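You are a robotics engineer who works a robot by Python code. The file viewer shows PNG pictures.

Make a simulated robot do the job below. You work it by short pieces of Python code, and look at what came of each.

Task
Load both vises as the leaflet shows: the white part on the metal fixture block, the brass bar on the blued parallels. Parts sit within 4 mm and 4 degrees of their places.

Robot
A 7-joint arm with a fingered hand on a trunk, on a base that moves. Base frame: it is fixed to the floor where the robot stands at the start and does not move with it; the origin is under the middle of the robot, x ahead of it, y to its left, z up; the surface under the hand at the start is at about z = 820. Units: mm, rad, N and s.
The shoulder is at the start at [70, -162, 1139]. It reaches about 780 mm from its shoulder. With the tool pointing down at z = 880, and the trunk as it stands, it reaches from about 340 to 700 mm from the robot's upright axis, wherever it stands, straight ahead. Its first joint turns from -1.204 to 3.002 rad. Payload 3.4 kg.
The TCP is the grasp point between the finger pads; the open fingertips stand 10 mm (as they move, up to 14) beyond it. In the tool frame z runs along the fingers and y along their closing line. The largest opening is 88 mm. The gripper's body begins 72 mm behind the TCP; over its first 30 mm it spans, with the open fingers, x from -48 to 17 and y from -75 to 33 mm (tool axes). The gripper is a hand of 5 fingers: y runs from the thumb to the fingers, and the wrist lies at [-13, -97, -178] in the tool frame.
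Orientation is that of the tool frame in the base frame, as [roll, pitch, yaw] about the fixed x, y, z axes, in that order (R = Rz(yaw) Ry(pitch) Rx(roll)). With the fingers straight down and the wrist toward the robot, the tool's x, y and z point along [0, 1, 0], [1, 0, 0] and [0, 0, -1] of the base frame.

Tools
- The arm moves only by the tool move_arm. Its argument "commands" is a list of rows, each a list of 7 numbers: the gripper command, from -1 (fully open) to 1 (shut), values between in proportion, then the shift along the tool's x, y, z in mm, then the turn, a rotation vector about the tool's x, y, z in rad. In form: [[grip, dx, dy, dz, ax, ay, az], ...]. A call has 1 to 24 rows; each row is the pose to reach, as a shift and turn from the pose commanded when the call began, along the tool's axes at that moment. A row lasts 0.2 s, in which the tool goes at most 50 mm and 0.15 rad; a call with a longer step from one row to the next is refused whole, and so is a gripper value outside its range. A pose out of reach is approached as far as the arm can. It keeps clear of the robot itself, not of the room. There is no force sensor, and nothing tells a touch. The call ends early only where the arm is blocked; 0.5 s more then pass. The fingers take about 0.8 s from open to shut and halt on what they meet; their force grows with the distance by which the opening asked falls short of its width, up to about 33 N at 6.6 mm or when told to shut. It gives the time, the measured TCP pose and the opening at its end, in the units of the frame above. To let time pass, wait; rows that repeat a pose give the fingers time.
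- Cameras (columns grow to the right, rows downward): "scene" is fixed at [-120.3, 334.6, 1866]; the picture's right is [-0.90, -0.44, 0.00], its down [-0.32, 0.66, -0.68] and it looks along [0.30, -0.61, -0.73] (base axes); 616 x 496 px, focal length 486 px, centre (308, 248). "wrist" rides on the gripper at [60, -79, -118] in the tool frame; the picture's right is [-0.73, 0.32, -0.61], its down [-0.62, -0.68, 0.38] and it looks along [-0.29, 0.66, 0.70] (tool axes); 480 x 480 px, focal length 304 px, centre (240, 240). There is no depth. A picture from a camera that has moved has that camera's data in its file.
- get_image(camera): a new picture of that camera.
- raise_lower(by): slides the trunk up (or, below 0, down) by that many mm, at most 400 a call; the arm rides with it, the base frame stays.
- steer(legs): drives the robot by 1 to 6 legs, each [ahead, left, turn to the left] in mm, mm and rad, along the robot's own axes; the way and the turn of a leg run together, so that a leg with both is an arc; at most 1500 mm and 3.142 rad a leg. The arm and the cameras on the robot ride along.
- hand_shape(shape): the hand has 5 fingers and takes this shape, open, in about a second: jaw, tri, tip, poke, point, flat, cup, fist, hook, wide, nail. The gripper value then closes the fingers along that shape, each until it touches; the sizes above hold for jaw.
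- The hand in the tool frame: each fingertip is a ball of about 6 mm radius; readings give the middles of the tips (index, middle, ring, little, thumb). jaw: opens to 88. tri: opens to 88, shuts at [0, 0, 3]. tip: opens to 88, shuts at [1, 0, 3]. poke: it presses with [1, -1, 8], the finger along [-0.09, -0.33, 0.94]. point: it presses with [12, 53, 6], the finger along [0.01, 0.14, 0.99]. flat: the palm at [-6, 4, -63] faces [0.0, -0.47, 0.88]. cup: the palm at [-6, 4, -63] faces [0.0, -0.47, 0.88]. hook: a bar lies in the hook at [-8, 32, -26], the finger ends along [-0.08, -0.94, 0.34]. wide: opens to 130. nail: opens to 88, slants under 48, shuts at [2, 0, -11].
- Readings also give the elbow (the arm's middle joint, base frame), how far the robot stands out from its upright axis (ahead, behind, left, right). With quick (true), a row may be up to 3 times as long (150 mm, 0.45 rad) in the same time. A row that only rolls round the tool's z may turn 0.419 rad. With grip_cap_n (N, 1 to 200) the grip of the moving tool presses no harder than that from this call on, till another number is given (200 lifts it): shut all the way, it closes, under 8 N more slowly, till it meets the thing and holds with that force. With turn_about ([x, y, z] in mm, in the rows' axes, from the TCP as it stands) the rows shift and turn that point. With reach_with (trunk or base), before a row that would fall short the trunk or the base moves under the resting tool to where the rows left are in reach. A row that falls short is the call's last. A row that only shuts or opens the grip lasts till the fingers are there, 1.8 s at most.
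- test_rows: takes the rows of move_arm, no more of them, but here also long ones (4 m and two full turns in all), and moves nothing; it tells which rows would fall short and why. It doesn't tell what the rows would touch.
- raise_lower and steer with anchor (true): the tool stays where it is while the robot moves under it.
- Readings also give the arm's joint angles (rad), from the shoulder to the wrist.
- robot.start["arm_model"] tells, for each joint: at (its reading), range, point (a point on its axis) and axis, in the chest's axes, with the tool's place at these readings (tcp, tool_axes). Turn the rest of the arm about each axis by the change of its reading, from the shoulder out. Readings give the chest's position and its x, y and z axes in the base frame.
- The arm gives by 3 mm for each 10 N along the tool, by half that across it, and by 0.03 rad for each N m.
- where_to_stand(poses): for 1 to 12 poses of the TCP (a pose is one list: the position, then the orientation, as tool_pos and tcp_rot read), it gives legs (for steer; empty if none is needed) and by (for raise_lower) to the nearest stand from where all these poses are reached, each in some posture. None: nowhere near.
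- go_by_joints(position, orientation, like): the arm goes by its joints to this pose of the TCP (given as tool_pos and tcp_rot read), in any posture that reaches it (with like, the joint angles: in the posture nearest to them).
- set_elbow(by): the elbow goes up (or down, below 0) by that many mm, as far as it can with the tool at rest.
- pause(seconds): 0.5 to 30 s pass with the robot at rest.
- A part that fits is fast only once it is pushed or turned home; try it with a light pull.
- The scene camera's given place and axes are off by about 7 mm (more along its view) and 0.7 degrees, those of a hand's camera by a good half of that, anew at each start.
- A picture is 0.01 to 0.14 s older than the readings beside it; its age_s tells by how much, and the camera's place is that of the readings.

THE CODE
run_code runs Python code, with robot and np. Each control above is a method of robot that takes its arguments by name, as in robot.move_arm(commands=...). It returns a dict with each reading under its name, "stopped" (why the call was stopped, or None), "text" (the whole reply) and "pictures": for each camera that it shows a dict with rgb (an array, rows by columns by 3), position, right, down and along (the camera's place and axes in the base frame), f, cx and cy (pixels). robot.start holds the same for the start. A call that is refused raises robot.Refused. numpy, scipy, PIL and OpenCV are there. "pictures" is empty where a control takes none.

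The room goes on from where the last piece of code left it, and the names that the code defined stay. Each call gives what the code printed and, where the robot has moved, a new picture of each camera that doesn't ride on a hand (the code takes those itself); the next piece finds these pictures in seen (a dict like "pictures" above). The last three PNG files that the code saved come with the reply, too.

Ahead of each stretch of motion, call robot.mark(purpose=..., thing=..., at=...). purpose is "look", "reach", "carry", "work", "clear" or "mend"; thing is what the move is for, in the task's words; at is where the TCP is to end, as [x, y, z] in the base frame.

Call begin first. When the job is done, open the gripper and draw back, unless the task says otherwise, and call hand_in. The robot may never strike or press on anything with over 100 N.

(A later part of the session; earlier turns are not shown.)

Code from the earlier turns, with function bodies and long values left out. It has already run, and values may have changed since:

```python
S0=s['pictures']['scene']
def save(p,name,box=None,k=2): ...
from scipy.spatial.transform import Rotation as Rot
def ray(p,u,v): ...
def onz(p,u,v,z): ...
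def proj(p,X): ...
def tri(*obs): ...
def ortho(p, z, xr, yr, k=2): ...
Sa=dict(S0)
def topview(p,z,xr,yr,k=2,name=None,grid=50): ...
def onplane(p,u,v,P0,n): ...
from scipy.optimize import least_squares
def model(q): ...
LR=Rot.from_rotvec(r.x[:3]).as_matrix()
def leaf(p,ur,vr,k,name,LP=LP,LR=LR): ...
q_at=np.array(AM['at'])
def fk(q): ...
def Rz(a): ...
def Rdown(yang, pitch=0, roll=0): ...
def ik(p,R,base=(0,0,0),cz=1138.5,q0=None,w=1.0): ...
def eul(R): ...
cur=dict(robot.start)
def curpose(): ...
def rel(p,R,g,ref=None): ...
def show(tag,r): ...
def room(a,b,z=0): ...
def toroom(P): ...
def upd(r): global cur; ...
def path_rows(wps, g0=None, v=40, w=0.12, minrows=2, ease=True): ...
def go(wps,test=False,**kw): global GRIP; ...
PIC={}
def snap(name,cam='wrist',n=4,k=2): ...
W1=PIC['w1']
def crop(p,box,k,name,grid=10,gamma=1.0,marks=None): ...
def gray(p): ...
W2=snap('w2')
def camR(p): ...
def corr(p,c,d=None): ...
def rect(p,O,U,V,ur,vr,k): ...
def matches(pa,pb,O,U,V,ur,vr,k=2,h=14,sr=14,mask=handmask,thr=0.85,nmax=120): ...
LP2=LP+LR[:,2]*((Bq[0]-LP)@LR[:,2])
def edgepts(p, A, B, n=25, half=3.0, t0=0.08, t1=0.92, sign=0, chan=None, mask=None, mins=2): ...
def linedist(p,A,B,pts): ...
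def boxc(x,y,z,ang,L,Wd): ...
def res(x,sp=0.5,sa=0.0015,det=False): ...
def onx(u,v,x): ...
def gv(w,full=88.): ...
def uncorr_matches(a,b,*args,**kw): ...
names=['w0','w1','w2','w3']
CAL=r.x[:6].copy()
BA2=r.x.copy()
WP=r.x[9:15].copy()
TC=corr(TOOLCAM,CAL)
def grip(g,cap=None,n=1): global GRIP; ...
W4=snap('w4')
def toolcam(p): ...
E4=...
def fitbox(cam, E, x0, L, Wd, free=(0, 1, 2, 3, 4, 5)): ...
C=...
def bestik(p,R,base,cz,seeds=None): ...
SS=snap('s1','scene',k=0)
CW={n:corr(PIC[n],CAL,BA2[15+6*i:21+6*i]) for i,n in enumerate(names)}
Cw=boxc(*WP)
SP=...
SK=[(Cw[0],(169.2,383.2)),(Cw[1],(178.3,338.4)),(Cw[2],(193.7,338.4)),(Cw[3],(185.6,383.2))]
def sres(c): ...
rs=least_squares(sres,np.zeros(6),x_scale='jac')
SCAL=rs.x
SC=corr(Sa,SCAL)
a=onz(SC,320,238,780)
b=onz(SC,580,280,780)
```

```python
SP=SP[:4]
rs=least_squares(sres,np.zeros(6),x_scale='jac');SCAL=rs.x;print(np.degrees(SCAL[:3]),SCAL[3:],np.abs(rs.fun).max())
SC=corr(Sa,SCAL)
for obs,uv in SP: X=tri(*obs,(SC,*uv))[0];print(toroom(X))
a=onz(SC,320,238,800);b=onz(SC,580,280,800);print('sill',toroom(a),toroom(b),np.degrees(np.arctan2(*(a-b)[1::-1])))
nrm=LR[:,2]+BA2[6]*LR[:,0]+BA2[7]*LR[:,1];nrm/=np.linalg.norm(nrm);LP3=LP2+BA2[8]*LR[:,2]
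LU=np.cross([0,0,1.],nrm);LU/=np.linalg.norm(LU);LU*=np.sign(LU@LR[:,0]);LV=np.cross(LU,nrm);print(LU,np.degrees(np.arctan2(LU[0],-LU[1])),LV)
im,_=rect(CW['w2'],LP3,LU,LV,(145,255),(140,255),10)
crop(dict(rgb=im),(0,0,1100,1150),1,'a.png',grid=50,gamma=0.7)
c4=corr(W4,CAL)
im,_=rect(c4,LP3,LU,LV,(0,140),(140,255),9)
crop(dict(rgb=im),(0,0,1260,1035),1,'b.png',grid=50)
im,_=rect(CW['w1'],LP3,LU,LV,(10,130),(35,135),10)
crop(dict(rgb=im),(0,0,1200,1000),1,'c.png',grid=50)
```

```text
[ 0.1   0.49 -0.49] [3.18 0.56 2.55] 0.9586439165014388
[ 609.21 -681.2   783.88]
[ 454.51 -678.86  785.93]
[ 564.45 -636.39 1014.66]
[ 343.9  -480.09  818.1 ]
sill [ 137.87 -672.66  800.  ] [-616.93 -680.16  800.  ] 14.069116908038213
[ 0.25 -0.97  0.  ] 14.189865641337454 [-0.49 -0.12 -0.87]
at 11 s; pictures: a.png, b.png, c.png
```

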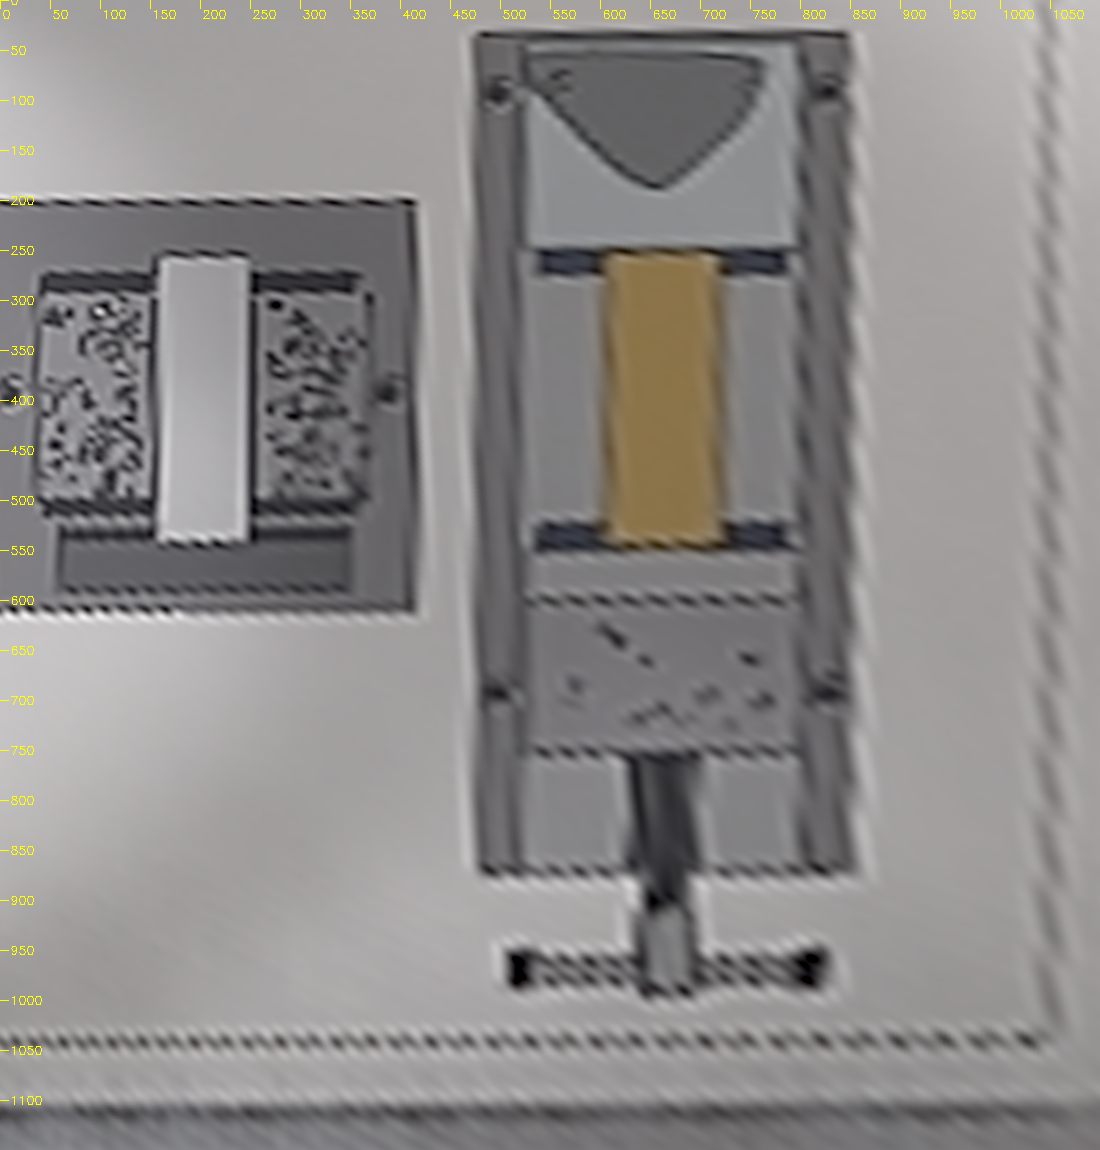

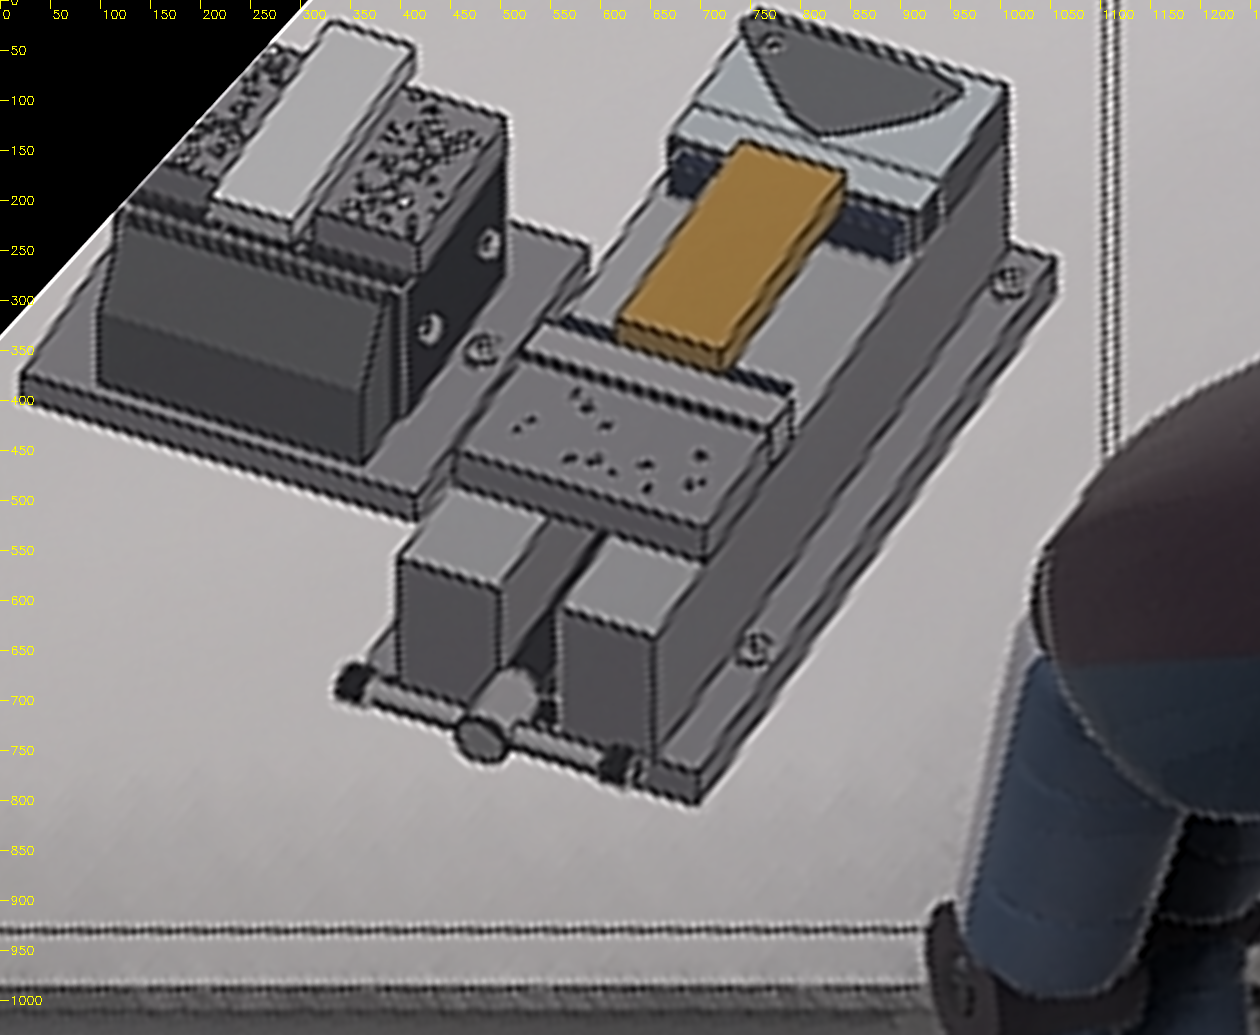

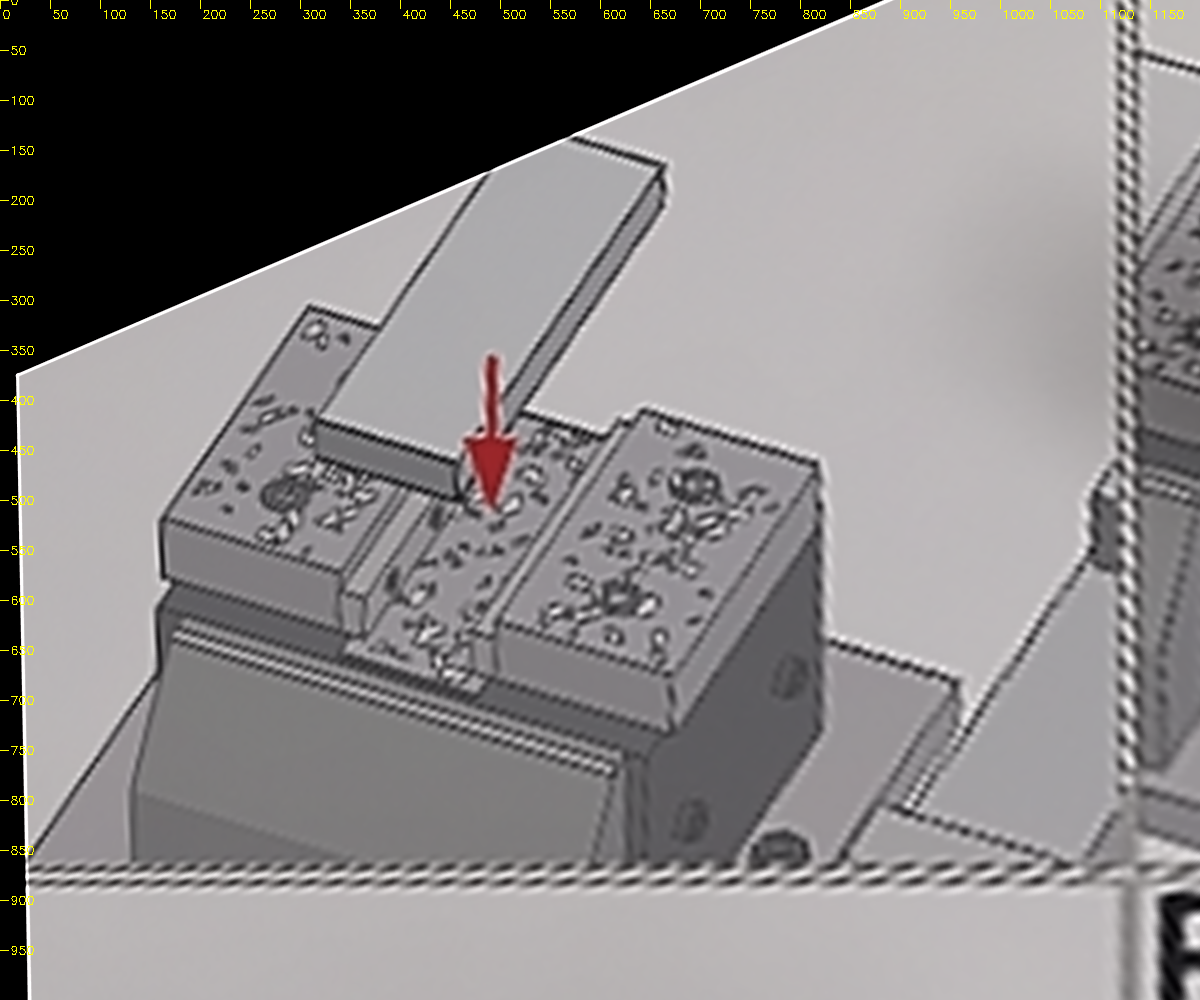

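```python
th=np.radians(14.15); EX=np.array([np.cos(th),np.sin(th),0]);EY=np.array([-np.sin(th),np.cos(th),0]);TH=14.15
for z in (860,880,900,920,940):
    b=[toroom(onz(SC,u,v,z)) for u,v in ((451.2,142.5),(450.1,187.8),(389.3,156.3),(436.6,163))]
    print(z,np.round(b).tolist(),np.linalg.norm(b[0]-b[1]).round(1),np.linalg.norm(b[2]-b[3]).round(1))
for z in (960,980,1000,1020):
    b=[toroom(onz(SC,u,v,z)) for u,v in ((460.8,132),(497,136.3),(461.3,154.3),(498.5,158.6),(396.3,142.5),(438.8,147))]
    print(z,np.round(b).tolist(),np.linalg.norm(b[0]-b[1]).round(1),np.linalg.norm(b[4]-b[5]).round(1))
for y in (-900,-1000,-1100,-1200): print(y,[toroom(onplane(SC,u,v,room(0,y),EY)).round(0) for u,v in ((490,62),(378,50),(444,45),(410,127),(422,106))])
crop(SS,(330,0,616,140),4,'a.png',grid=20,gamma=0.7)
```

```text
860 [[-245.0, -1187.0, 860.0], [-244.0, -930.0, 860.0], [-37.0, -1055.0, 860.0], [-198.0, -1053.0, 860.0]] 257.3 160.9
880 [[-241.0, -1156.0, 880.0], [-240.0, -904.0, 880.0], [-37.0, -1027.0, 880.0], [-195.0, -1025.0, 880.0]] 252.1 157.7
900 [[-237.0, -1126.0, 900.0], [-236.0, -879.0, 900.0], [-37.0, -999.0, 900.0], [-191.0, -997.0, 900.0]] 247.0 154.5
920 [[-233.0, -1095.0, 920.0], [-232.0, -853.0, 920.0], [-37.0, -971.0, 920.0], [-188.0, -969.0, 920.0]] 241.9 151.3
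940 [[-229.0, -1064.0, 940.0], [-228.0, -828.0, 940.0], [-37.0, -943.0, 940.0], [-185.0, -941.0, 940.0]] 236.8 148.1
960 [[-255.0, -1102.0, 960.0], [-371.0, -1104.0, 960.0], [-256.0, -976.0, 960.0], [-369.0, -979.0, 960.0], [-52.0, -994.0, 960.0], [-186.0, -1000.0, 960.0]] 116.1 134.4
980 [[-250.0, -1070.0, 980.0], [-364.0, -1071.0, 980.0], [-251.0, -947.0, 980.0], [-362.0, -950.0, 980.0], [-51.0, -964.0, 980.0], [-183.0, -970.0, 980.0]] 113.5 131.4
1000 [[-245.0, -1038.0, 1000.0], [-356.0, -1039.0, 1000.0], [-246.0, -917.0, 1000.0], [-354.0, -920.0, 1000.0], [-51.0, -934.0, 1000.0], [-179.0, -940.0, 1000.0]] 111.0 128.5
1020 [[-240.0, -1005.0, 1020.0], [-349.0, -1007.0, 1020.0], [-242.0, -888.0, 1020.0], [-347.0, -891.0, 1020.0], [-51.0, -904.0, 1020.0], [-176.0, -910.0, 1020.0]] 108.4 125.5
-900 [array([-247., -900., 1295.]), array([  36., -900., 1295.]), array([-127., -900., 1325.]), array([ -82., -900., 1081.]), array([-103., -900., 1152.])]
-1000 [array([ -264., -1000.,  1249.]), array([   42., -1000.,  1250.]), array([ -134., -1000.,  1282.]), array([  -85., -1000.,  1019.]), array([ -109., -1000.,  1095.])]
-1100 [array([ -281., -1100.,  1204.]), array([   48., -1100.,  1204.]), array([ -141., -1100.,  1239.]), array([  -89., -1100.,   956.]), array([ -114., -1100.,  1038.])]
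-1200 [array([ -298., -1200.,  1158.]), array([   54., -1200.,  1159.]), array([ -148., -1200.,  1196.]), array([  -92., -1200.,   893.]), array([ -119., -1200.,   981.])]
at 11 s; pictures: a.png
```

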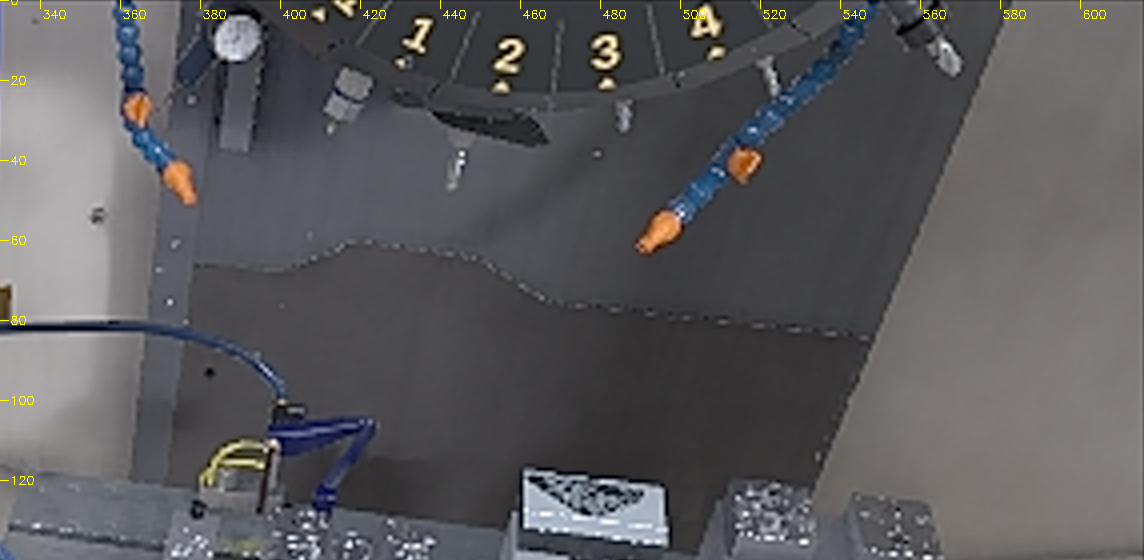

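```python
crop(SS,(190,400,420,496),5,'a.png',grid=20,gamma=0.6)
for z in (150,250,350): print(z,[onz(SC,u,v,z)[:2].round(0) for u,v in ((240,494),(250,478),(265,465),(277,459))])
def twist(b0,b1):
    d=Rz(b0[2])[:2,:2].T@(np.array(b1[:2])-b0[:2]); a=b1[2]-b0[2]
    if abs(a)<1e-6: return [float(d[0]),float(d[1]),0.]
    V=np.array([[np.sin(a),-(1-np.cos(a))],[1-np.cos(a),np.sin(a)]])/a
    t=np.linalg.solve(V,d); return [float(t[0]),float(t[1]),float(a)]
def along_leg(b0,leg,s):
    a=leg[2]*s
    V=np.eye(2) if abs(a)<1e-9 else np.array([[np.sin(a),-(1-np.cos(a))],[1-np.cos(a),np.sin(a)]])/a
    d=Rz(b0[2])[:2,:2]@V@np.array(leg[:2])*s; return np.array([b0[0]+d[0],b0[1]+d[1],b0[2]+a])
def simdrive(b0,legs,pts):
    b=np.array(b0,float)
    for leg in legs:
        for s in np.linspace(0.125,1,8):
            c=along_leg(b,leg,s); C=np.array([c[0],c[1],0])
            print('%.2f'%s,toroom(C)[:2].round(0),'h %.0f'%np.degrees(c[2]),[toroom(C+Rz(c[2])@np.array(p,float))[:2].round(0).tolist() for p in pts])
        b=c
ST=np.r_[room(-260,-370)[:2],np.radians(-50)]
Rc=Rdown(10,pitch=35);pc=np.array([480,-130,1065.])
rr=ik(pc,Rc);show('carry',rr)
simdrive([0,0,0],[twist([0,0,0],ST)],[pc,rr[3],rr[4]])
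for cz in (1138,1250):
  show('fix',bestik(room(-114,-998,995),Rdown(TH),ST,cz));show('brass',bestik(room(-303,-997,995),Rdown(TH),ST,cz));show('par',bestik(room(-303,-1050,985),Rdown(TH-90),ST,cz))
```

```text
150 [array([279., -28.]), array([275., -85.]), array([ 251., -144.]), array([ 224., -179.])]
250 [array([256.,  -7.]), array([252., -61.]), array([ 229., -116.]), array([ 204., -150.])]
350 [array([232.,  14.]), array([229., -36.]), array([208., -88.]), array([ 184., -120.])]
carry [ 1.82  1.11 -1.78  2.51  0.39 -1.21  1.54] err 0.0 marg 0.00 elb [ 228. -425. 1174.] wr [ 304. -174. 1155.]
0.12 [-13. -57.] h -6 [[391.0, -346.0], [52.0, -534.0], [211.0, -326.0]]
0.25 [ -33. -112.] h -12 [[338.0, -443.0], [-20.0, -594.0], [161.0, -403.0]]
0.38 [ -58. -164.] h -19 [[274.0, -534.0], [-97.0, -645.0], [102.0, -475.0]]
0.50 [ -89. -214.] h -25 [[201.0, -618.0], [-180.0, -687.0], [37.0, -540.0]]
0.62 [-125. -260.] h -31 [[119.0, -693.0], [-267.0, -720.0], [-36.0, -598.0]]
0.75 [-166. -301.] h -38 [[30.0, -758.0], [-358.0, -743.0], [-114.0, -647.0]]
0.88 [-211. -338.] h -44 [[-66.0, -814.0], [-450.0, -757.0], [-197.0, -688.0]]
1.00 [-260. -370.] h -50 [[-168.0, -859.0], [-543.0, -760.0], [-284.0, -719.0]]
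fix [ 1.65  0.57 -1.59  0.93  2.08 -1.16 -0.84] err 0.0 marg 0.25 elb [-172. -880. 1158.] wr [   43. -1031.  1173.]
brass [ 1.72  1.02 -1.7   1.16  2.2  -1.26 -1.07] err 0.0 marg 0.15 elb [-313. -879. 1163.] wr [ -141. -1077.  1173.]
par [ 1.87  0.98 -1.94  1.51  1.17 -1.12  1.11] err 0.0 marg 0.30 elb [-304. -878. 1186.] wr [  -73. -1001.  1163.]
fix [ 1.38  0.54 -1.46  0.89  1.95 -1.04 -0.94] err 0.0 marg 0.37 elb [-167. -876. 1201.] wr [   43. -1031.  1173.]
brass [ 1.35  1.   -1.49  1.12  2.11 -1.12 -1.19] err 0.0 marg 0.29 elb [-309. -879. 1212.] wr [ -141. -1077.  1173.]
par [ 1.52  0.97 -1.8   1.47  0.94 -0.98  1.22] err 0.0 marg 0.43 elb [-297. -883. 1234.] wr [  -73. -1001.  1163.]
at 11 s; pictures: a.png
```

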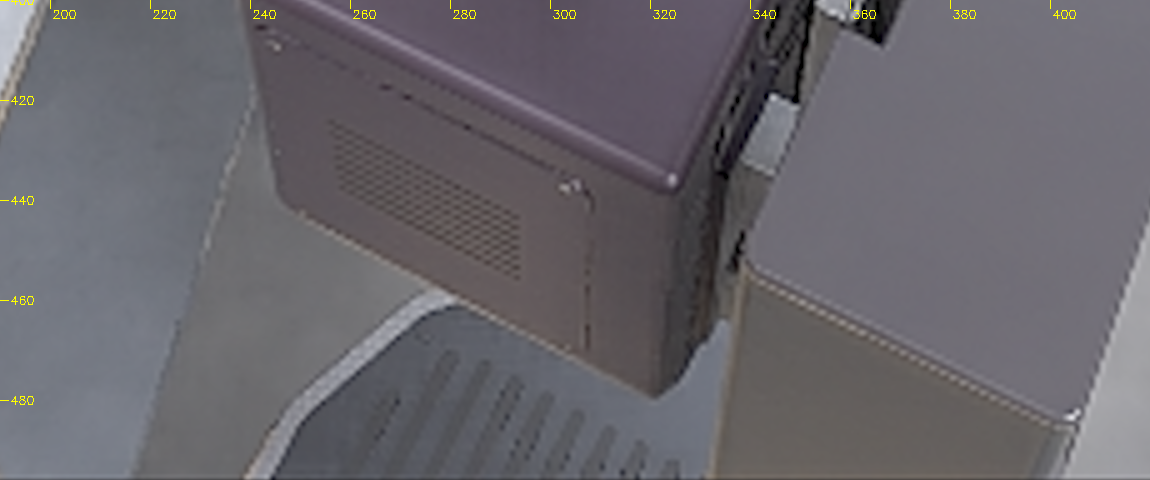

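```python
print('handle',toroom(onplane(CW['w2'],332,398,room(0,-645),EY)),toroom(onplane(SC,380,343,room(0,-645),EY)),toroom(tri((CW['w2'],332,399),(SC,381,341))[0]))
print('bracket',[toroom(onplane(SC,303,188,room(0,y),EY)).round(0) for y in (-580,-600,-620,-640)])
ST=np.r_[room(-190,-365)[:2],np.radians(-42)]
Rc=Rdown(5);pc=np.array([345,-215,1062.])
rr=ik(pc,Rc);show('carry',rr)
simdrive([0,0,0],[twist([0,0,0],ST)],[pc,rr[3],rr[4]])
for cz in (1138,):
  show('fix',bestik(room(-114,-998,995),Rdown(TH),ST,cz));show('fix',bestik(room(-114,-998,1030),Rdown(TH),ST,cz))
go([([399,-76,880],Rdown(26.8),1),(pc,Rc,1)],test=True)
```

```text
handle [-302.86 -645.    327.82] [-112.73 -645.    335.74] [-107.53 -504.47  528.52]
bracket [array([ 164., -580., 1068.]), array([ 168., -600., 1051.]), array([ 173., -620., 1034.]), array([ 177., -640., 1017.])]
carry [ 2.36  1.41 -1.87  2.51  1.5  -1.41  1.03] err 12.3 marg 0.00 elb [ 130. -461. 1188.] wr [ 262. -241. 1246.]
0.12 [ -8. -52.] h -5 [[246.0, -369.0], [-39.0, -530.0], [159.0, -366.0]]
0.25 [ -21. -103.] h -10 [[202.0, -442.0], [-95.0, -576.0], [116.0, -431.0]]
0.38 [ -39. -152.] h -16 [[153.0, -511.0], [-156.0, -616.0], [68.0, -492.0]]
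0.50 [ -61. -200.] h -21 [[97.0, -575.0], [-220.0, -652.0], [14.0, -548.0]]
0.62 [ -88. -246.] h -26 [[36.0, -633.0], [-287.0, -681.0], [-44.0, -599.0]]
0.75 [-118. -288.] h -32 [[-31.0, -685.0], [-356.0, -703.0], [-107.0, -644.0]]
0.88 [-152. -328.] h -37 [[-102.0, -732.0], [-428.0, -720.0], [-174.0, -684.0]]
1.00 [-190. -365.] h -42 [[-176.0, -771.0], [-500.0, -730.0], [-244.0, -717.0]]
fix [ 1.68  0.98 -1.64  1.19  2.1  -1.17 -0.86] err 0.0 marg 0.24 elb [-168. -875. 1159.] wr [   43. -1031.  1173.]
fix [ 1.79  0.96 -1.7   1.16  2.14 -1.22 -0.85] err 0.0 marg 0.19 elb [-165. -873. 1179.] wr [   43. -1031.  1208.]
9 would fall short: row 4, 5, 6, 7, 8, 9 (row 4: joint 4 at its end (1 is at the shoulder); short by 24.0 mm and 0.035 rad; the last pose is in reach with the trunk moved by -50.0 mm; with reach_with the robot looks for a place from which the rows are in reach)
fingertips at the last pose, as now bent (base frame): [[366.0, -207.0, 1058.0], [367.0, -221.0, 1059.0], [341.0, -237.0, 1111.0], [341.0, -248.0, 1116.0], [322.0, -218.0, 1060.0]]
at 11 s; pictures: scene
```

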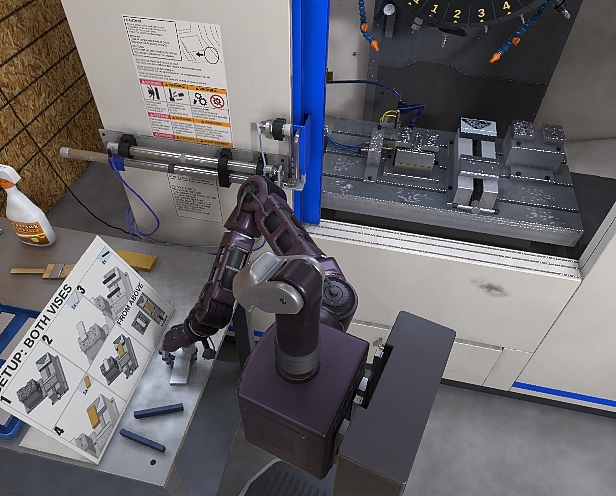

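```python
Rc=Rdown(-33,pitch=28);pc=np.array([455,-190,1040.])
rr=ik(pc,Rc);show('carry',rr)
MID=np.r_[room(-175,-100)[:2],np.radians(-42)]
ST=np.r_[room(-190,-365)[:2],np.radians(-42)]
simdrive([0,0,0],[twist([0,0,0],MID),twist(MID,ST)],[pc,rr[3],rr[4]])
go([([399,-76,885],Rdown(26.8),1),(pc,Rc,1)],test=True)
def vcam(p,R):
    q=dict(TC);q['position']=p+R@TC['position']
    for k in('right','down','along'): q[k]=R@TC[k]
    return q
for B in (MID,ST):
    v=vcam(np.r_[B[:2],0]+Rz(B[2])@pc,Rz(B[2])@Rc)
    print(proj(v,np.array([room(-264,-1000,1249),room(-134,-1000,1282),room(42,-1000,1250),room(-114,-998,988),room(-303,-997,988)])).tolist())
print(toroom(pc))
```

```text
carry [ 2.53  0.41 -2.57  2.43  1.   -1.41  2.49] err 21.3 marg 0.00 elb [ 255. -270. 1362.] wr [ 316. -103. 1169.]
0.12 [-17. -19.] h -5 [[349.0, -350.0], [133.0, -359.0], [247.0, -221.0]]
0.25 [-36. -37.] h -10 [[298.0, -399.0], [83.0, -388.0], [209.0, -262.0]]
0.38 [-56. -52.] h -16 [[243.0, -444.0], [30.0, -414.0], [167.0, -299.0]]
0.50 [-78. -66.] h -21 [[184.0, -484.0], [-26.0, -434.0], [121.0, -332.0]]
0.62 [-101.  -78.] h -26 [[122.0, -518.0], [-82.0, -449.0], [73.0, -361.0]]
0.75 [-125.  -88.] h -32 [[57.0, -546.0], [-140.0, -458.0], [23.0, -386.0]]
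0.88 [-150.  -95.] h -37 [[-10.0, -568.0], [-199.0, -463.0], [-30.0, -405.0]]
1.00 [-175. -100.] h -42 [[-79.0, -584.0], [-257.0, -462.0], [-84.0, -420.0]]
0.12 [-177. -133.] h -42 [[-81.0, -617.0], [-259.0, -495.0], [-86.0, -453.0]]
0.25 [-179. -166.] h -42 [[-83.0, -650.0], [-261.0, -528.0], [-88.0, -486.0]]
0.38 [-181. -199.] h -42 [[-85.0, -683.0], [-263.0, -561.0], [-90.0, -519.0]]
0.50 [-182. -232.] h -42 [[-87.0, -716.0], [-265.0, -594.0], [-91.0, -553.0]]
0.62 [-184. -266.] h -42 [[-89.0, -749.0], [-267.0, -628.0], [-93.0, -586.0]]
0.75 [-186. -299.] h -42 [[-91.0, -782.0], [-269.0, -661.0], [-95.0, -619.0]]
0.88 [-188. -332.] h -42 [[-92.0, -816.0], [-271.0, -694.0], [-97.0, -652.0]]
1.00 [-190. -365.] h -42 [[-94.0, -849.0], [-272.0, -727.0], [-99.0, -685.0]]
12 would fall short: row 5, 6, 7, 8, 9, 10, 11, 12 (row 5: joint 4 at its end (1 is at the shoulder); short by 10.0 mm and 0.052 rad; the last pose is in reach with the trunk moved by -50.0 mm; with reach_with the robot looks for a place from which the rows are in reach)
fingertips at the last pose, as now bent (base frame): [[477.0, -197.0, 1046.0], [469.0, -208.0, 1047.0], [420.0, -193.0, 1080.0], [412.0, -200.0, 1084.0], [439.0, -181.0, 1027.0]]
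[[403.3769957019546, 144.93035127171794], [373.5248845427245, 69.71743317027625], [281.4838678813315, -7.752806754556019], [236.050721555108, 193.57770789321697], [304.60584198993297, 256.8953239105366]]
[[533.112689159187, 170.2281904812259], [497.43961681078065, 20.17815377557139], [312.94564340278544, -166.30988217009042], [219.77013753442344, 254.0002499992417], [336.70446378209454, 351.3684633475845]]
[ 394.75 -295.47 1040.  ]
at 11 s; pictures: scene
```

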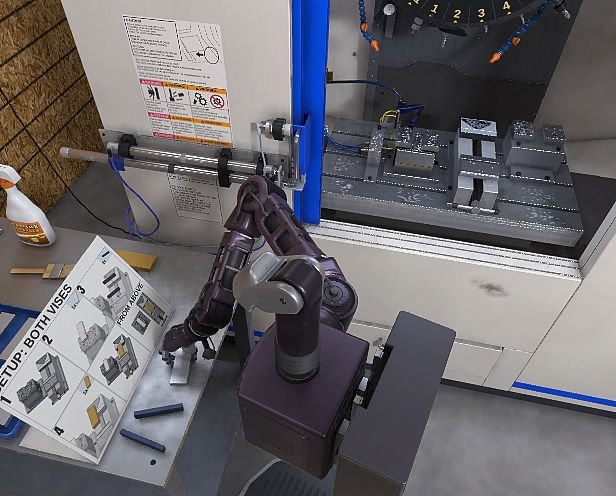

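```python
TG=np.array([room(-264,-1000,1249),room(-134,-1000,1282),room(-114,-998,988),room(-303,-997,988)])
MID=np.r_[room(-190,-60)[:2],np.radians(-45)]
for pc in ([500,-230,1020],[520,-150,1020],[480,-300,1020],[530,-230,1030]):
  for ya,pi in ((-25,25),(-15,30),(-25,15),(-35,20)):
    Rc=Rdown(ya,pitch=pi);rr=ik(pc,Rc,q0=np.array(cur['joint angles']))
    v=vcam(np.r_[MID[:2],0]+Rz(MID[2])@np.array(pc),Rz(MID[2])@Rc)
    print(pc,ya,pi,rr[0],'err %.1f m %.2f'%rr[1:3],rr[3].round(0),proj(v,TG).round(0).tolist())
```

```text
[500, -230, 1020] -25 25 [ 2.3   0.84 -2.47  2.34  0.63 -1.41  2.09] err 0.0 m 0.00 [ 247. -378. 1269.] [[434.0, 121.0], [401.0, 33.0], [244.0, 174.0], [318.0, 247.0]]
[500, -230, 1020] -15 30 [ 1.96  1.12 -2.09  2.4   0.37 -1.41  1.76] err 0.0 m 0.00 [ 219. -428. 1186.] [[444.0, 167.0], [404.0, 90.0], [259.0, 215.0], [333.0, 290.0]]
[500, -230, 1020] -25 15 [ 2.26  0.92 -2.31  2.25  0.86 -1.35  1.86] err 0.0 m 0.06 [ 239. -394. 1253.] [[496.0, 88.0], [468.0, -21.0], [273.0, 144.0], [347.0, 224.0]]
[500, -230, 1020] -35 20 [ 2.38  0.67 -2.54  2.25  0.89 -1.38  2.23] err 0.0 m 0.02 [ 261. -339. 1305.] [[429.0, 67.0], [401.0, -39.0], [228.0, 130.0], [305.0, 204.0]]
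[520, -150, 1020] -25 25 [ 2.32  0.42 -2.5   2.23  0.83 -1.36  2.36] err 0.0 m 0.05 [ 296. -272. 1319.] [[456.0, 156.0], [427.0, 79.0], [276.0, 202.0], [343.0, 268.0]]
[520, -150, 1020] -15 30 [ 2.23  0.6  -2.44  2.32  0.54 -1.41  2.24] err 0.0 m 0.00 [ 293. -318. 1285.] [[470.0, 202.0], [433.0, 129.0], [290.0, 243.0], [361.0, 315.0]]
[520, -150, 1020] -25 15 [ 2.29  0.54 -2.37  2.15  1.   -1.28  2.11] err 0.0 m 0.13 [ 289. -302. 1305.] [[517.0, 130.0], [494.0, 36.0], [306.0, 174.0], [372.0, 247.0]]
[520, -150, 1020] -35 20 [ 2.36  0.32 -2.51  2.12  1.09 -1.31  2.38] err 0.0 m 0.05 [ 297. -241. 1334.] [[448.0, 105.0], [425.0, 17.0], [263.0, 158.0], [330.0, 223.0]]
[480, -300, 1020] -25 25 [ 2.09  1.29 -2.15  2.37  0.51 -1.41  1.66] err 0.0 m 0.00 [ 171. -450. 1180.] [[411.0, 85.0], [373.0, -14.0], [212.0, 145.0], [292.0, 224.0]]
[480, -300, 1020] -15 30 [ 1.57  1.45 -1.63  2.4   0.37 -1.23  1.47] err 0.0 m 0.11 [ 135. -463. 1138.] [[418.0, 133.0], [375.0, 52.0], [229.0, 187.0], [306.0, 265.0]]
[480, -300, 1020] -25 15 [ 2.07  1.28 -2.03  2.27  0.78 -1.39  1.52] err 0.0 m 0.03 [ 175. -449. 1182.] [[472.0, 44.0], [438.0, -81.0], [240.0, 113.0], [320.0, 200.0]]
[480, -300, 1020] -35 20 [ 2.42  1.03 -2.54  2.31  0.74 -1.41  1.96] err 0.0 m 0.00 [ 201. -417. 1253.] [[408.0, 25.0], [372.0, -101.0], [192.0, 99.0], [280.0, 182.0]]
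[530, -230, 1030] -25 25 [ 2.21  0.86 -2.32  2.22  0.65 -1.4   1.96] err 0.0 m 0.02 [ 255. -382. 1252.] [[443.0, 135.0], [408.0, 45.0], [245.0, 187.0], [321.0, 262.0]]
[530, -230, 1030] -15 30 [ 1.9   1.09 -1.98  2.28  0.42 -1.36  1.69] err 0.0 m 0.05 [ 231. -421. 1183.] [[453.0, 179.0], [412.0, 98.0], [259.0, 228.0], [336.0, 305.0]]
[530, -230, 1030] -25 15 [ 2.22  0.89 -2.25  2.12  0.89 -1.31  1.78] err 0.0 m 0.11 [ 250. -385. 1253.] [[503.0, 106.0], [475.0, -6.0], [273.0, 159.0], [348.0, 240.0]]
[530, -230, 1030] -35 20 [ 2.33  0.67 -2.47  2.12  0.91 -1.36  2.12] err 0.0 m 0.06 [ 268. -339. 1297.] [[437.0, 83.0], [409.0, -24.0], [230.0, 145.0], [309.0, 219.0]]
at 11 s; pictures: none, as the robot has not moved
```

```python
Rc=Rdown(26.8);pc=np.array([430,-125,1040.])
rr=ik(pc,Rc,q0=np.array(cur['joint angles']));show('carry',rr)
MID=np.r_[room(-175,-110)[:2],np.radians(-42)]
ST=np.r_[room(-190,-365)[:2],np.radians(-42)]
simdrive([0,0,0],[twist([0,0,0],MID),twist(MID,ST)],[pc,rr[3]])
wp=[([400,-77,880],Rc,1),(pc,Rc,1)]
t=robot.test_rows(commands=path_rows(wp,v=35))['text'];print(t)
if t.startswith('every'):
    robot.mark(purpose='carry',thing='white part',at=list(room(-114,-998,995)))
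    go(wp,v=35);print(cur['fingertips'])
    W5=snap('w5')
```

```text
carry [ 2.07  1.05 -1.84  2.29  1.39 -1.08  0.86] err 0.0 marg 0.23 elb [ 230. -414. 1218.] wr [ 349. -180. 1218.]
0.12 [-17. -20.] h -5 [[347.0, -281.0], [62.0, -487.0]]
0.25 [-35. -39.] h -10 [[303.0, -332.0], [1.0, -511.0]]
0.38 [-56. -56.] h -16 [[255.0, -379.0], [-63.0, -529.0]]
0.50 [-77. -71.] h -21 [[202.0, -421.0], [-128.0, -542.0]]
0.62 [-100.  -84.] h -26 [[146.0, -458.0], [-194.0, -548.0]]
0.75 [-124.  -95.] h -32 [[87.0, -490.0], [-260.0, -549.0]]
0.88 [-149. -104.] h -37 [[25.0, -516.0], [-326.0, -543.0]]
1.00 [-175. -110.] h -42 [[-39.0, -537.0], [-391.0, -531.0]]
0.12 [-177. -142.] h -42 [[-41.0, -569.0], [-393.0, -563.0]]
0.25 [-179. -174.] h -42 [[-43.0, -600.0], [-394.0, -595.0]]
0.38 [-181. -206.] h -42 [[-45.0, -632.0], [-396.0, -627.0]]
0.50 [-183. -238.] h -42 [[-47.0, -664.0], [-398.0, -659.0]]
0.62 [-184. -269.] h -42 [[-49.0, -696.0], [-400.0, -691.0]]
0.75 [-186. -301.] h -42 [[-51.0, -728.0], [-402.0, -722.0]]
0.88 [-188. -333.] h -42 [[-52.0, -760.0], [-404.0, -754.0]]
1.00 [-190. -365.] h -42 [[-54.0, -792.0], [-406.0, -786.0]]
every row is in reach
fingertips at the last pose, as now bent (base frame): [[446.0, -110.0, 1035.0], [453.0, -123.0, 1036.0], [434.0, -148.0, 1088.0], [438.0, -157.0, 1093.0], [409.0, -137.0, 1037.0]]
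t 13.4 stop None pos [ 429.5 -126.4 1041.4] yang 26.77 z [-0.01  0.   -1.  ] gap 30.8 q [2.269, 0.995, -2.075, 2.283, 1.428, -0.96, 0.888] elb [226.4, -404.9, 1249.9] base [1.5, 2.6, 0.002] chest [0.4, -1.9, 1138.7]
[[7.5, 21.6, 2.9], [-8.3, 22.0, 3.1], [-21.3, -4.2, -55.4], [-30.8, -3.6, -59.2], [-0.1, -24.1, 3.7]]
at 13 s; pictures: scene, w5.png
```

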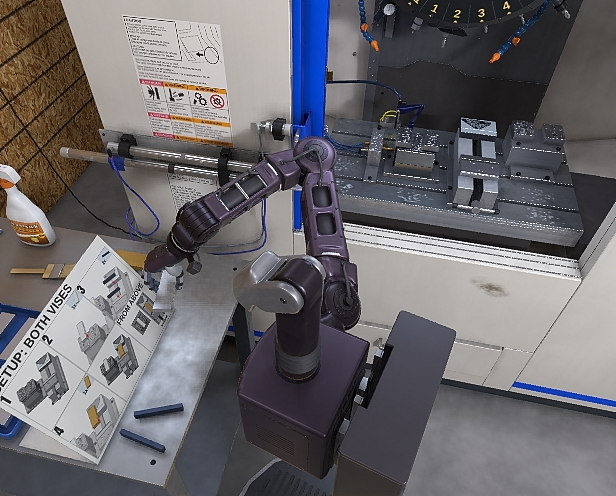

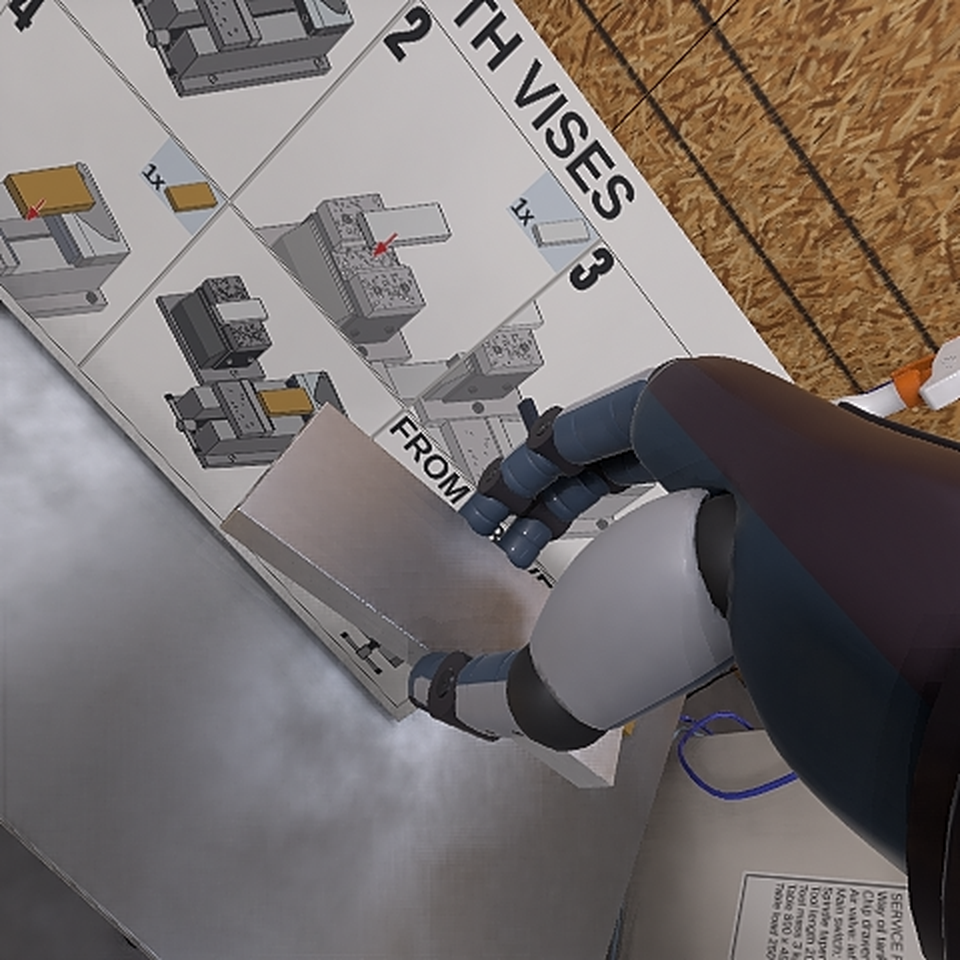

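```python
ST=np.r_[room(-200,-362)[:2],np.radians(-42)]
def basepose():
    c=np.array(cur['chest position']);A=np.array(cur['chest axes']);return np.array([c[0],c[1],np.arctan2(A[0][1],A[0][0])])
b0=np.array(cur['robot x, y, heading'])
r=robot.steer(legs=[twist(b0,MID),twist(MID,ST)]);print(r['text']);upd(r)
print(toroom(curpose()[0]),toroom(np.array(cur['elbow'])),toroom(np.array(cur['chest position'])))
W6=snap('w6')
```

```text
clock: 17.5
tool_pos: [122.7, -786.0, 1038.8]
tcp_rot: [-3.136, -0.003, 1.298]
finger_gap: 30.7
shape: tri
fingertips: [[7.5, 21.6, 2.9], [-8.3, 22.0, 3.1], [-21.3, -4.2, -55.4], [-30.8, -3.6, -59.2], [-0.1, -24.1, 3.7]]
joint angles: [2.267, 0.995, -2.075, 2.283, 1.426, -0.96, 0.89]
elbow: [-217.0, -854.9, 1247.4]
trunk travel left (down, up): [-624.0, 316.0]
robot x, y, heading: [-110.2, -401.2, -0.738]
stands out: [485.0, 261.0, 261.0, 479.0]
chest position: [-109.7, -404.0, 1137.6]
chest axes: [[0.7389, -0.6738, -0.0012], [0.6738, 0.7389, 0.0024], [-0.0007, -0.0026, 1.0]]
t 17.5 stop None pos [ 122.7 -786.  1038.8] yang -15.63 z [-0.01  0.   -1.  ] gap 30.7 q [2.267, 0.995, -2.075, 2.283, 1.426, -0.96, 0.89] elb [-217.0, -854.9, 1247.4] base [-110.2, -401.2, -0.738] chest [-109.7, -404.0, 1137.6]
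[ -73.17 -792.15 1038.8 ] [-419.41 -775.91 1247.4 ] [-205.13 -364.92 1137.6 ]
at 18 s; pictures: scene, w6.png
```

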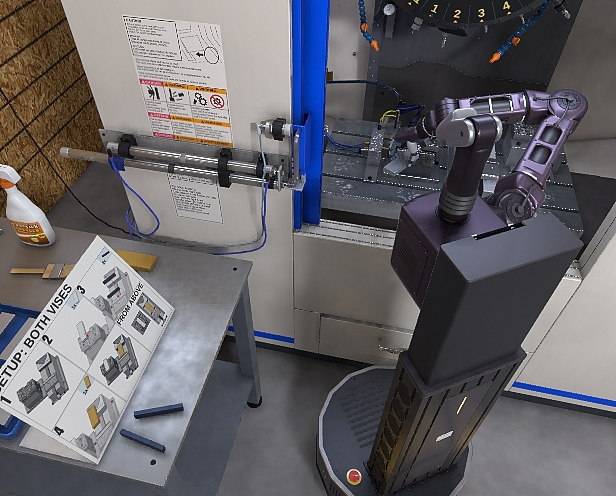

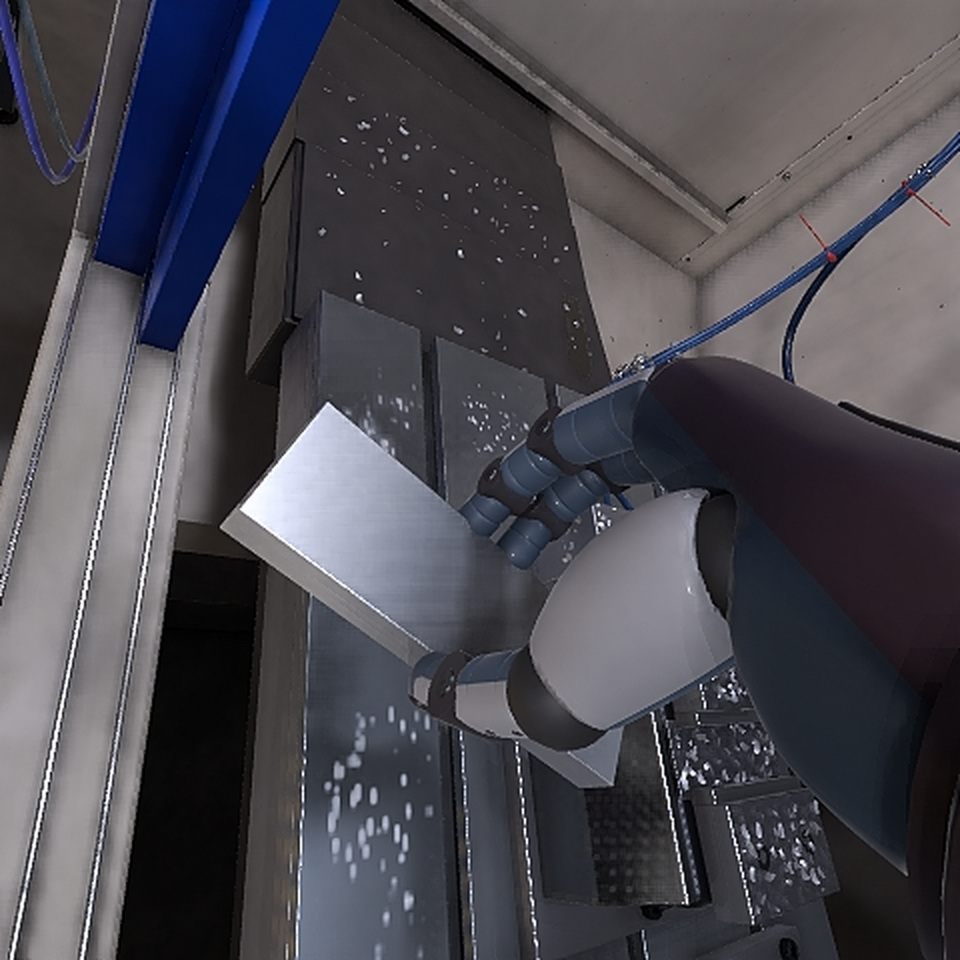

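```python
C6=corr(W6,CAL)
crop(W6,(250,325,440,480),6,'a.png',gamma=0.65)
crop(Sa,(380,115,455,185),14,'b.png',gamma=0.7)
print(toroom(tri((C6,326,456),(SC,436.6,163))[0]),tri((C6,326,456),(SC,436.6,163))[1])
print(toroom(tri((C6,394,474),(SC,451.2,142.5))[0]),tri((C6,394,474),(SC,451.2,142.5))[1])
```

```text
[ -194.22 -1023.08   881.35] [array([0.14, 0.12]), array([-0.04,  0.04])]
[ -244.66 -1183.42   862.17] [array([ 0.15, -0.04]), array([0.  , 0.06])]
at 18 s; pictures: a.png, b.png
```

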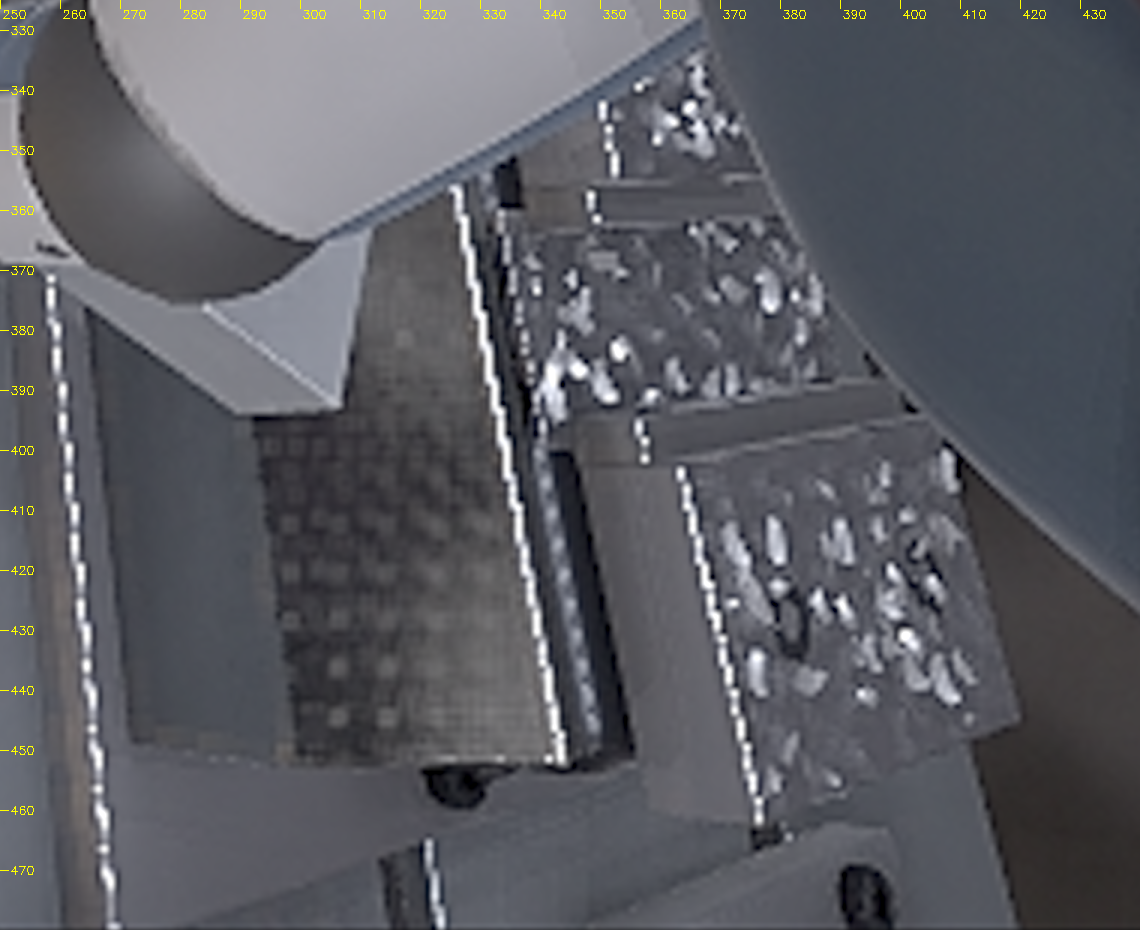

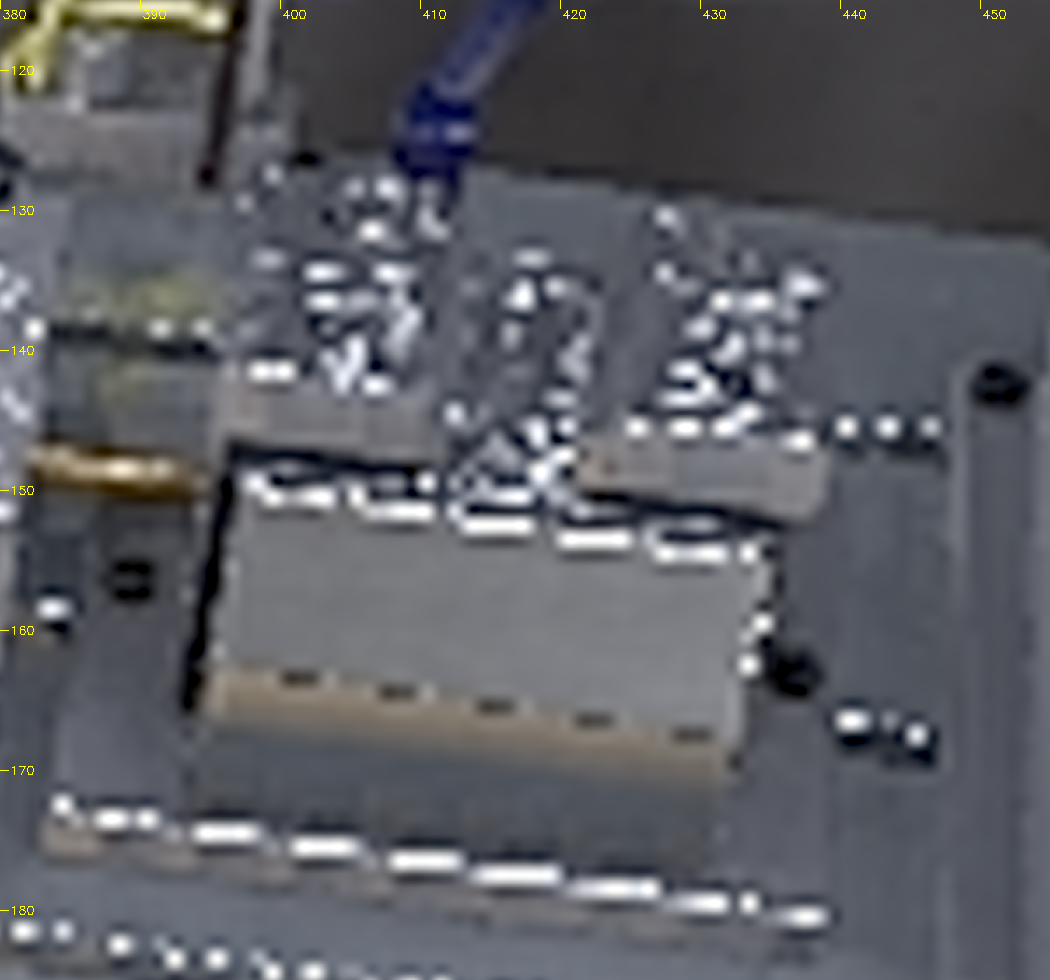

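```python
F6=dict(ri=(363.5,402.3),ro=(376.7,462.5),rob=(420,445),li=(352.7,355),lstep=(349.3,362.6),rstep=(356.3,394),rstepb=(399,387.7))
for z in (960,970,980,990):
    d={k:toroom(onz(C6,*v,z)) for k,v in F6.items()};print(z,{k:v[:2].round(1).tolist() for k,v in d.items()},'w %.1f d %.1f gap %.1f'%(np.linalg.norm(d['ri']-d['ro']),np.linalg.norm(d['rob']-d['ro']),np.linalg.norm(d['ri']-d['li'])))
print(toroom(tri((C6,376.7,462.5),(SC,439,146.8))[0]))
```

```text
960 {'ri': [-138.1, -1000.4], 'ro': [-187.6, -1000.0], 'rob': [-187.6, -1087.6], 'li': [-93.8, -999.9], 'lstep': [-101.0, -991.0], 'rstep': [-130.0, -991.4], 'rstepb': [-130.4, -1076.2]} w 49.4 d 87.6 gap 44.4
970 {'ri': [-136.8, -985.3], 'ro': [-183.8, -985.0], 'rob': [-183.8, -1068.2], 'li': [-94.6, -984.9], 'lstep': [-101.5, -976.4], 'rstep': [-129.1, -976.7], 'rstepb': [-129.4, -1057.4]} w 47.0 d 83.2 gap 42.2
980 {'ri': [-135.5, -970.2], 'ro': [-179.9, -969.9], 'rob': [-180.0, -1048.8], 'li': [-95.5, -969.8], 'lstep': [-102.0, -961.8], 'rstep': [-128.1, -962.1], 'rstepb': [-128.5, -1038.5]} w 44.5 d 78.9 gap 40.0
990 {'ri': [-134.1, -955.1], 'ro': [-176.1, -954.8], 'rob': [-176.2, -1029.3], 'li': [-96.4, -954.7], 'lstep': [-102.5, -947.1], 'rstep': [-127.2, -947.4], 'rstepb': [-127.5, -1019.6]} w 42.0 d 74.5 gap 37.8
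[-185.85 -993.46  964.67]
at 18 s; pictures: none, as the robot has not moved
```

```python
zt=964.5
J=[[room(x0,y0,zt) for x0,y0 in ((a,-994),(b,-994),(b,-1080),(a,-1080),(a,-994))] for a,b in ((-46,-94.3),(-137.6,-186))]
crop(Sa,(385,95,445,155),18,'a.png',gamma=0.55,marks=[proj(SC,np.array(j)) for j in J])
crop(Sa,(385,95,445,155),18,'b.png',gamma=0.55)
S6=snap('s6','scene',k=0);crop(S6,(370,60,600,220),5,'c.png',gamma=0.7,grid=20)
```

```text
at 18 s; pictures: a.png, b.png, c.png
```

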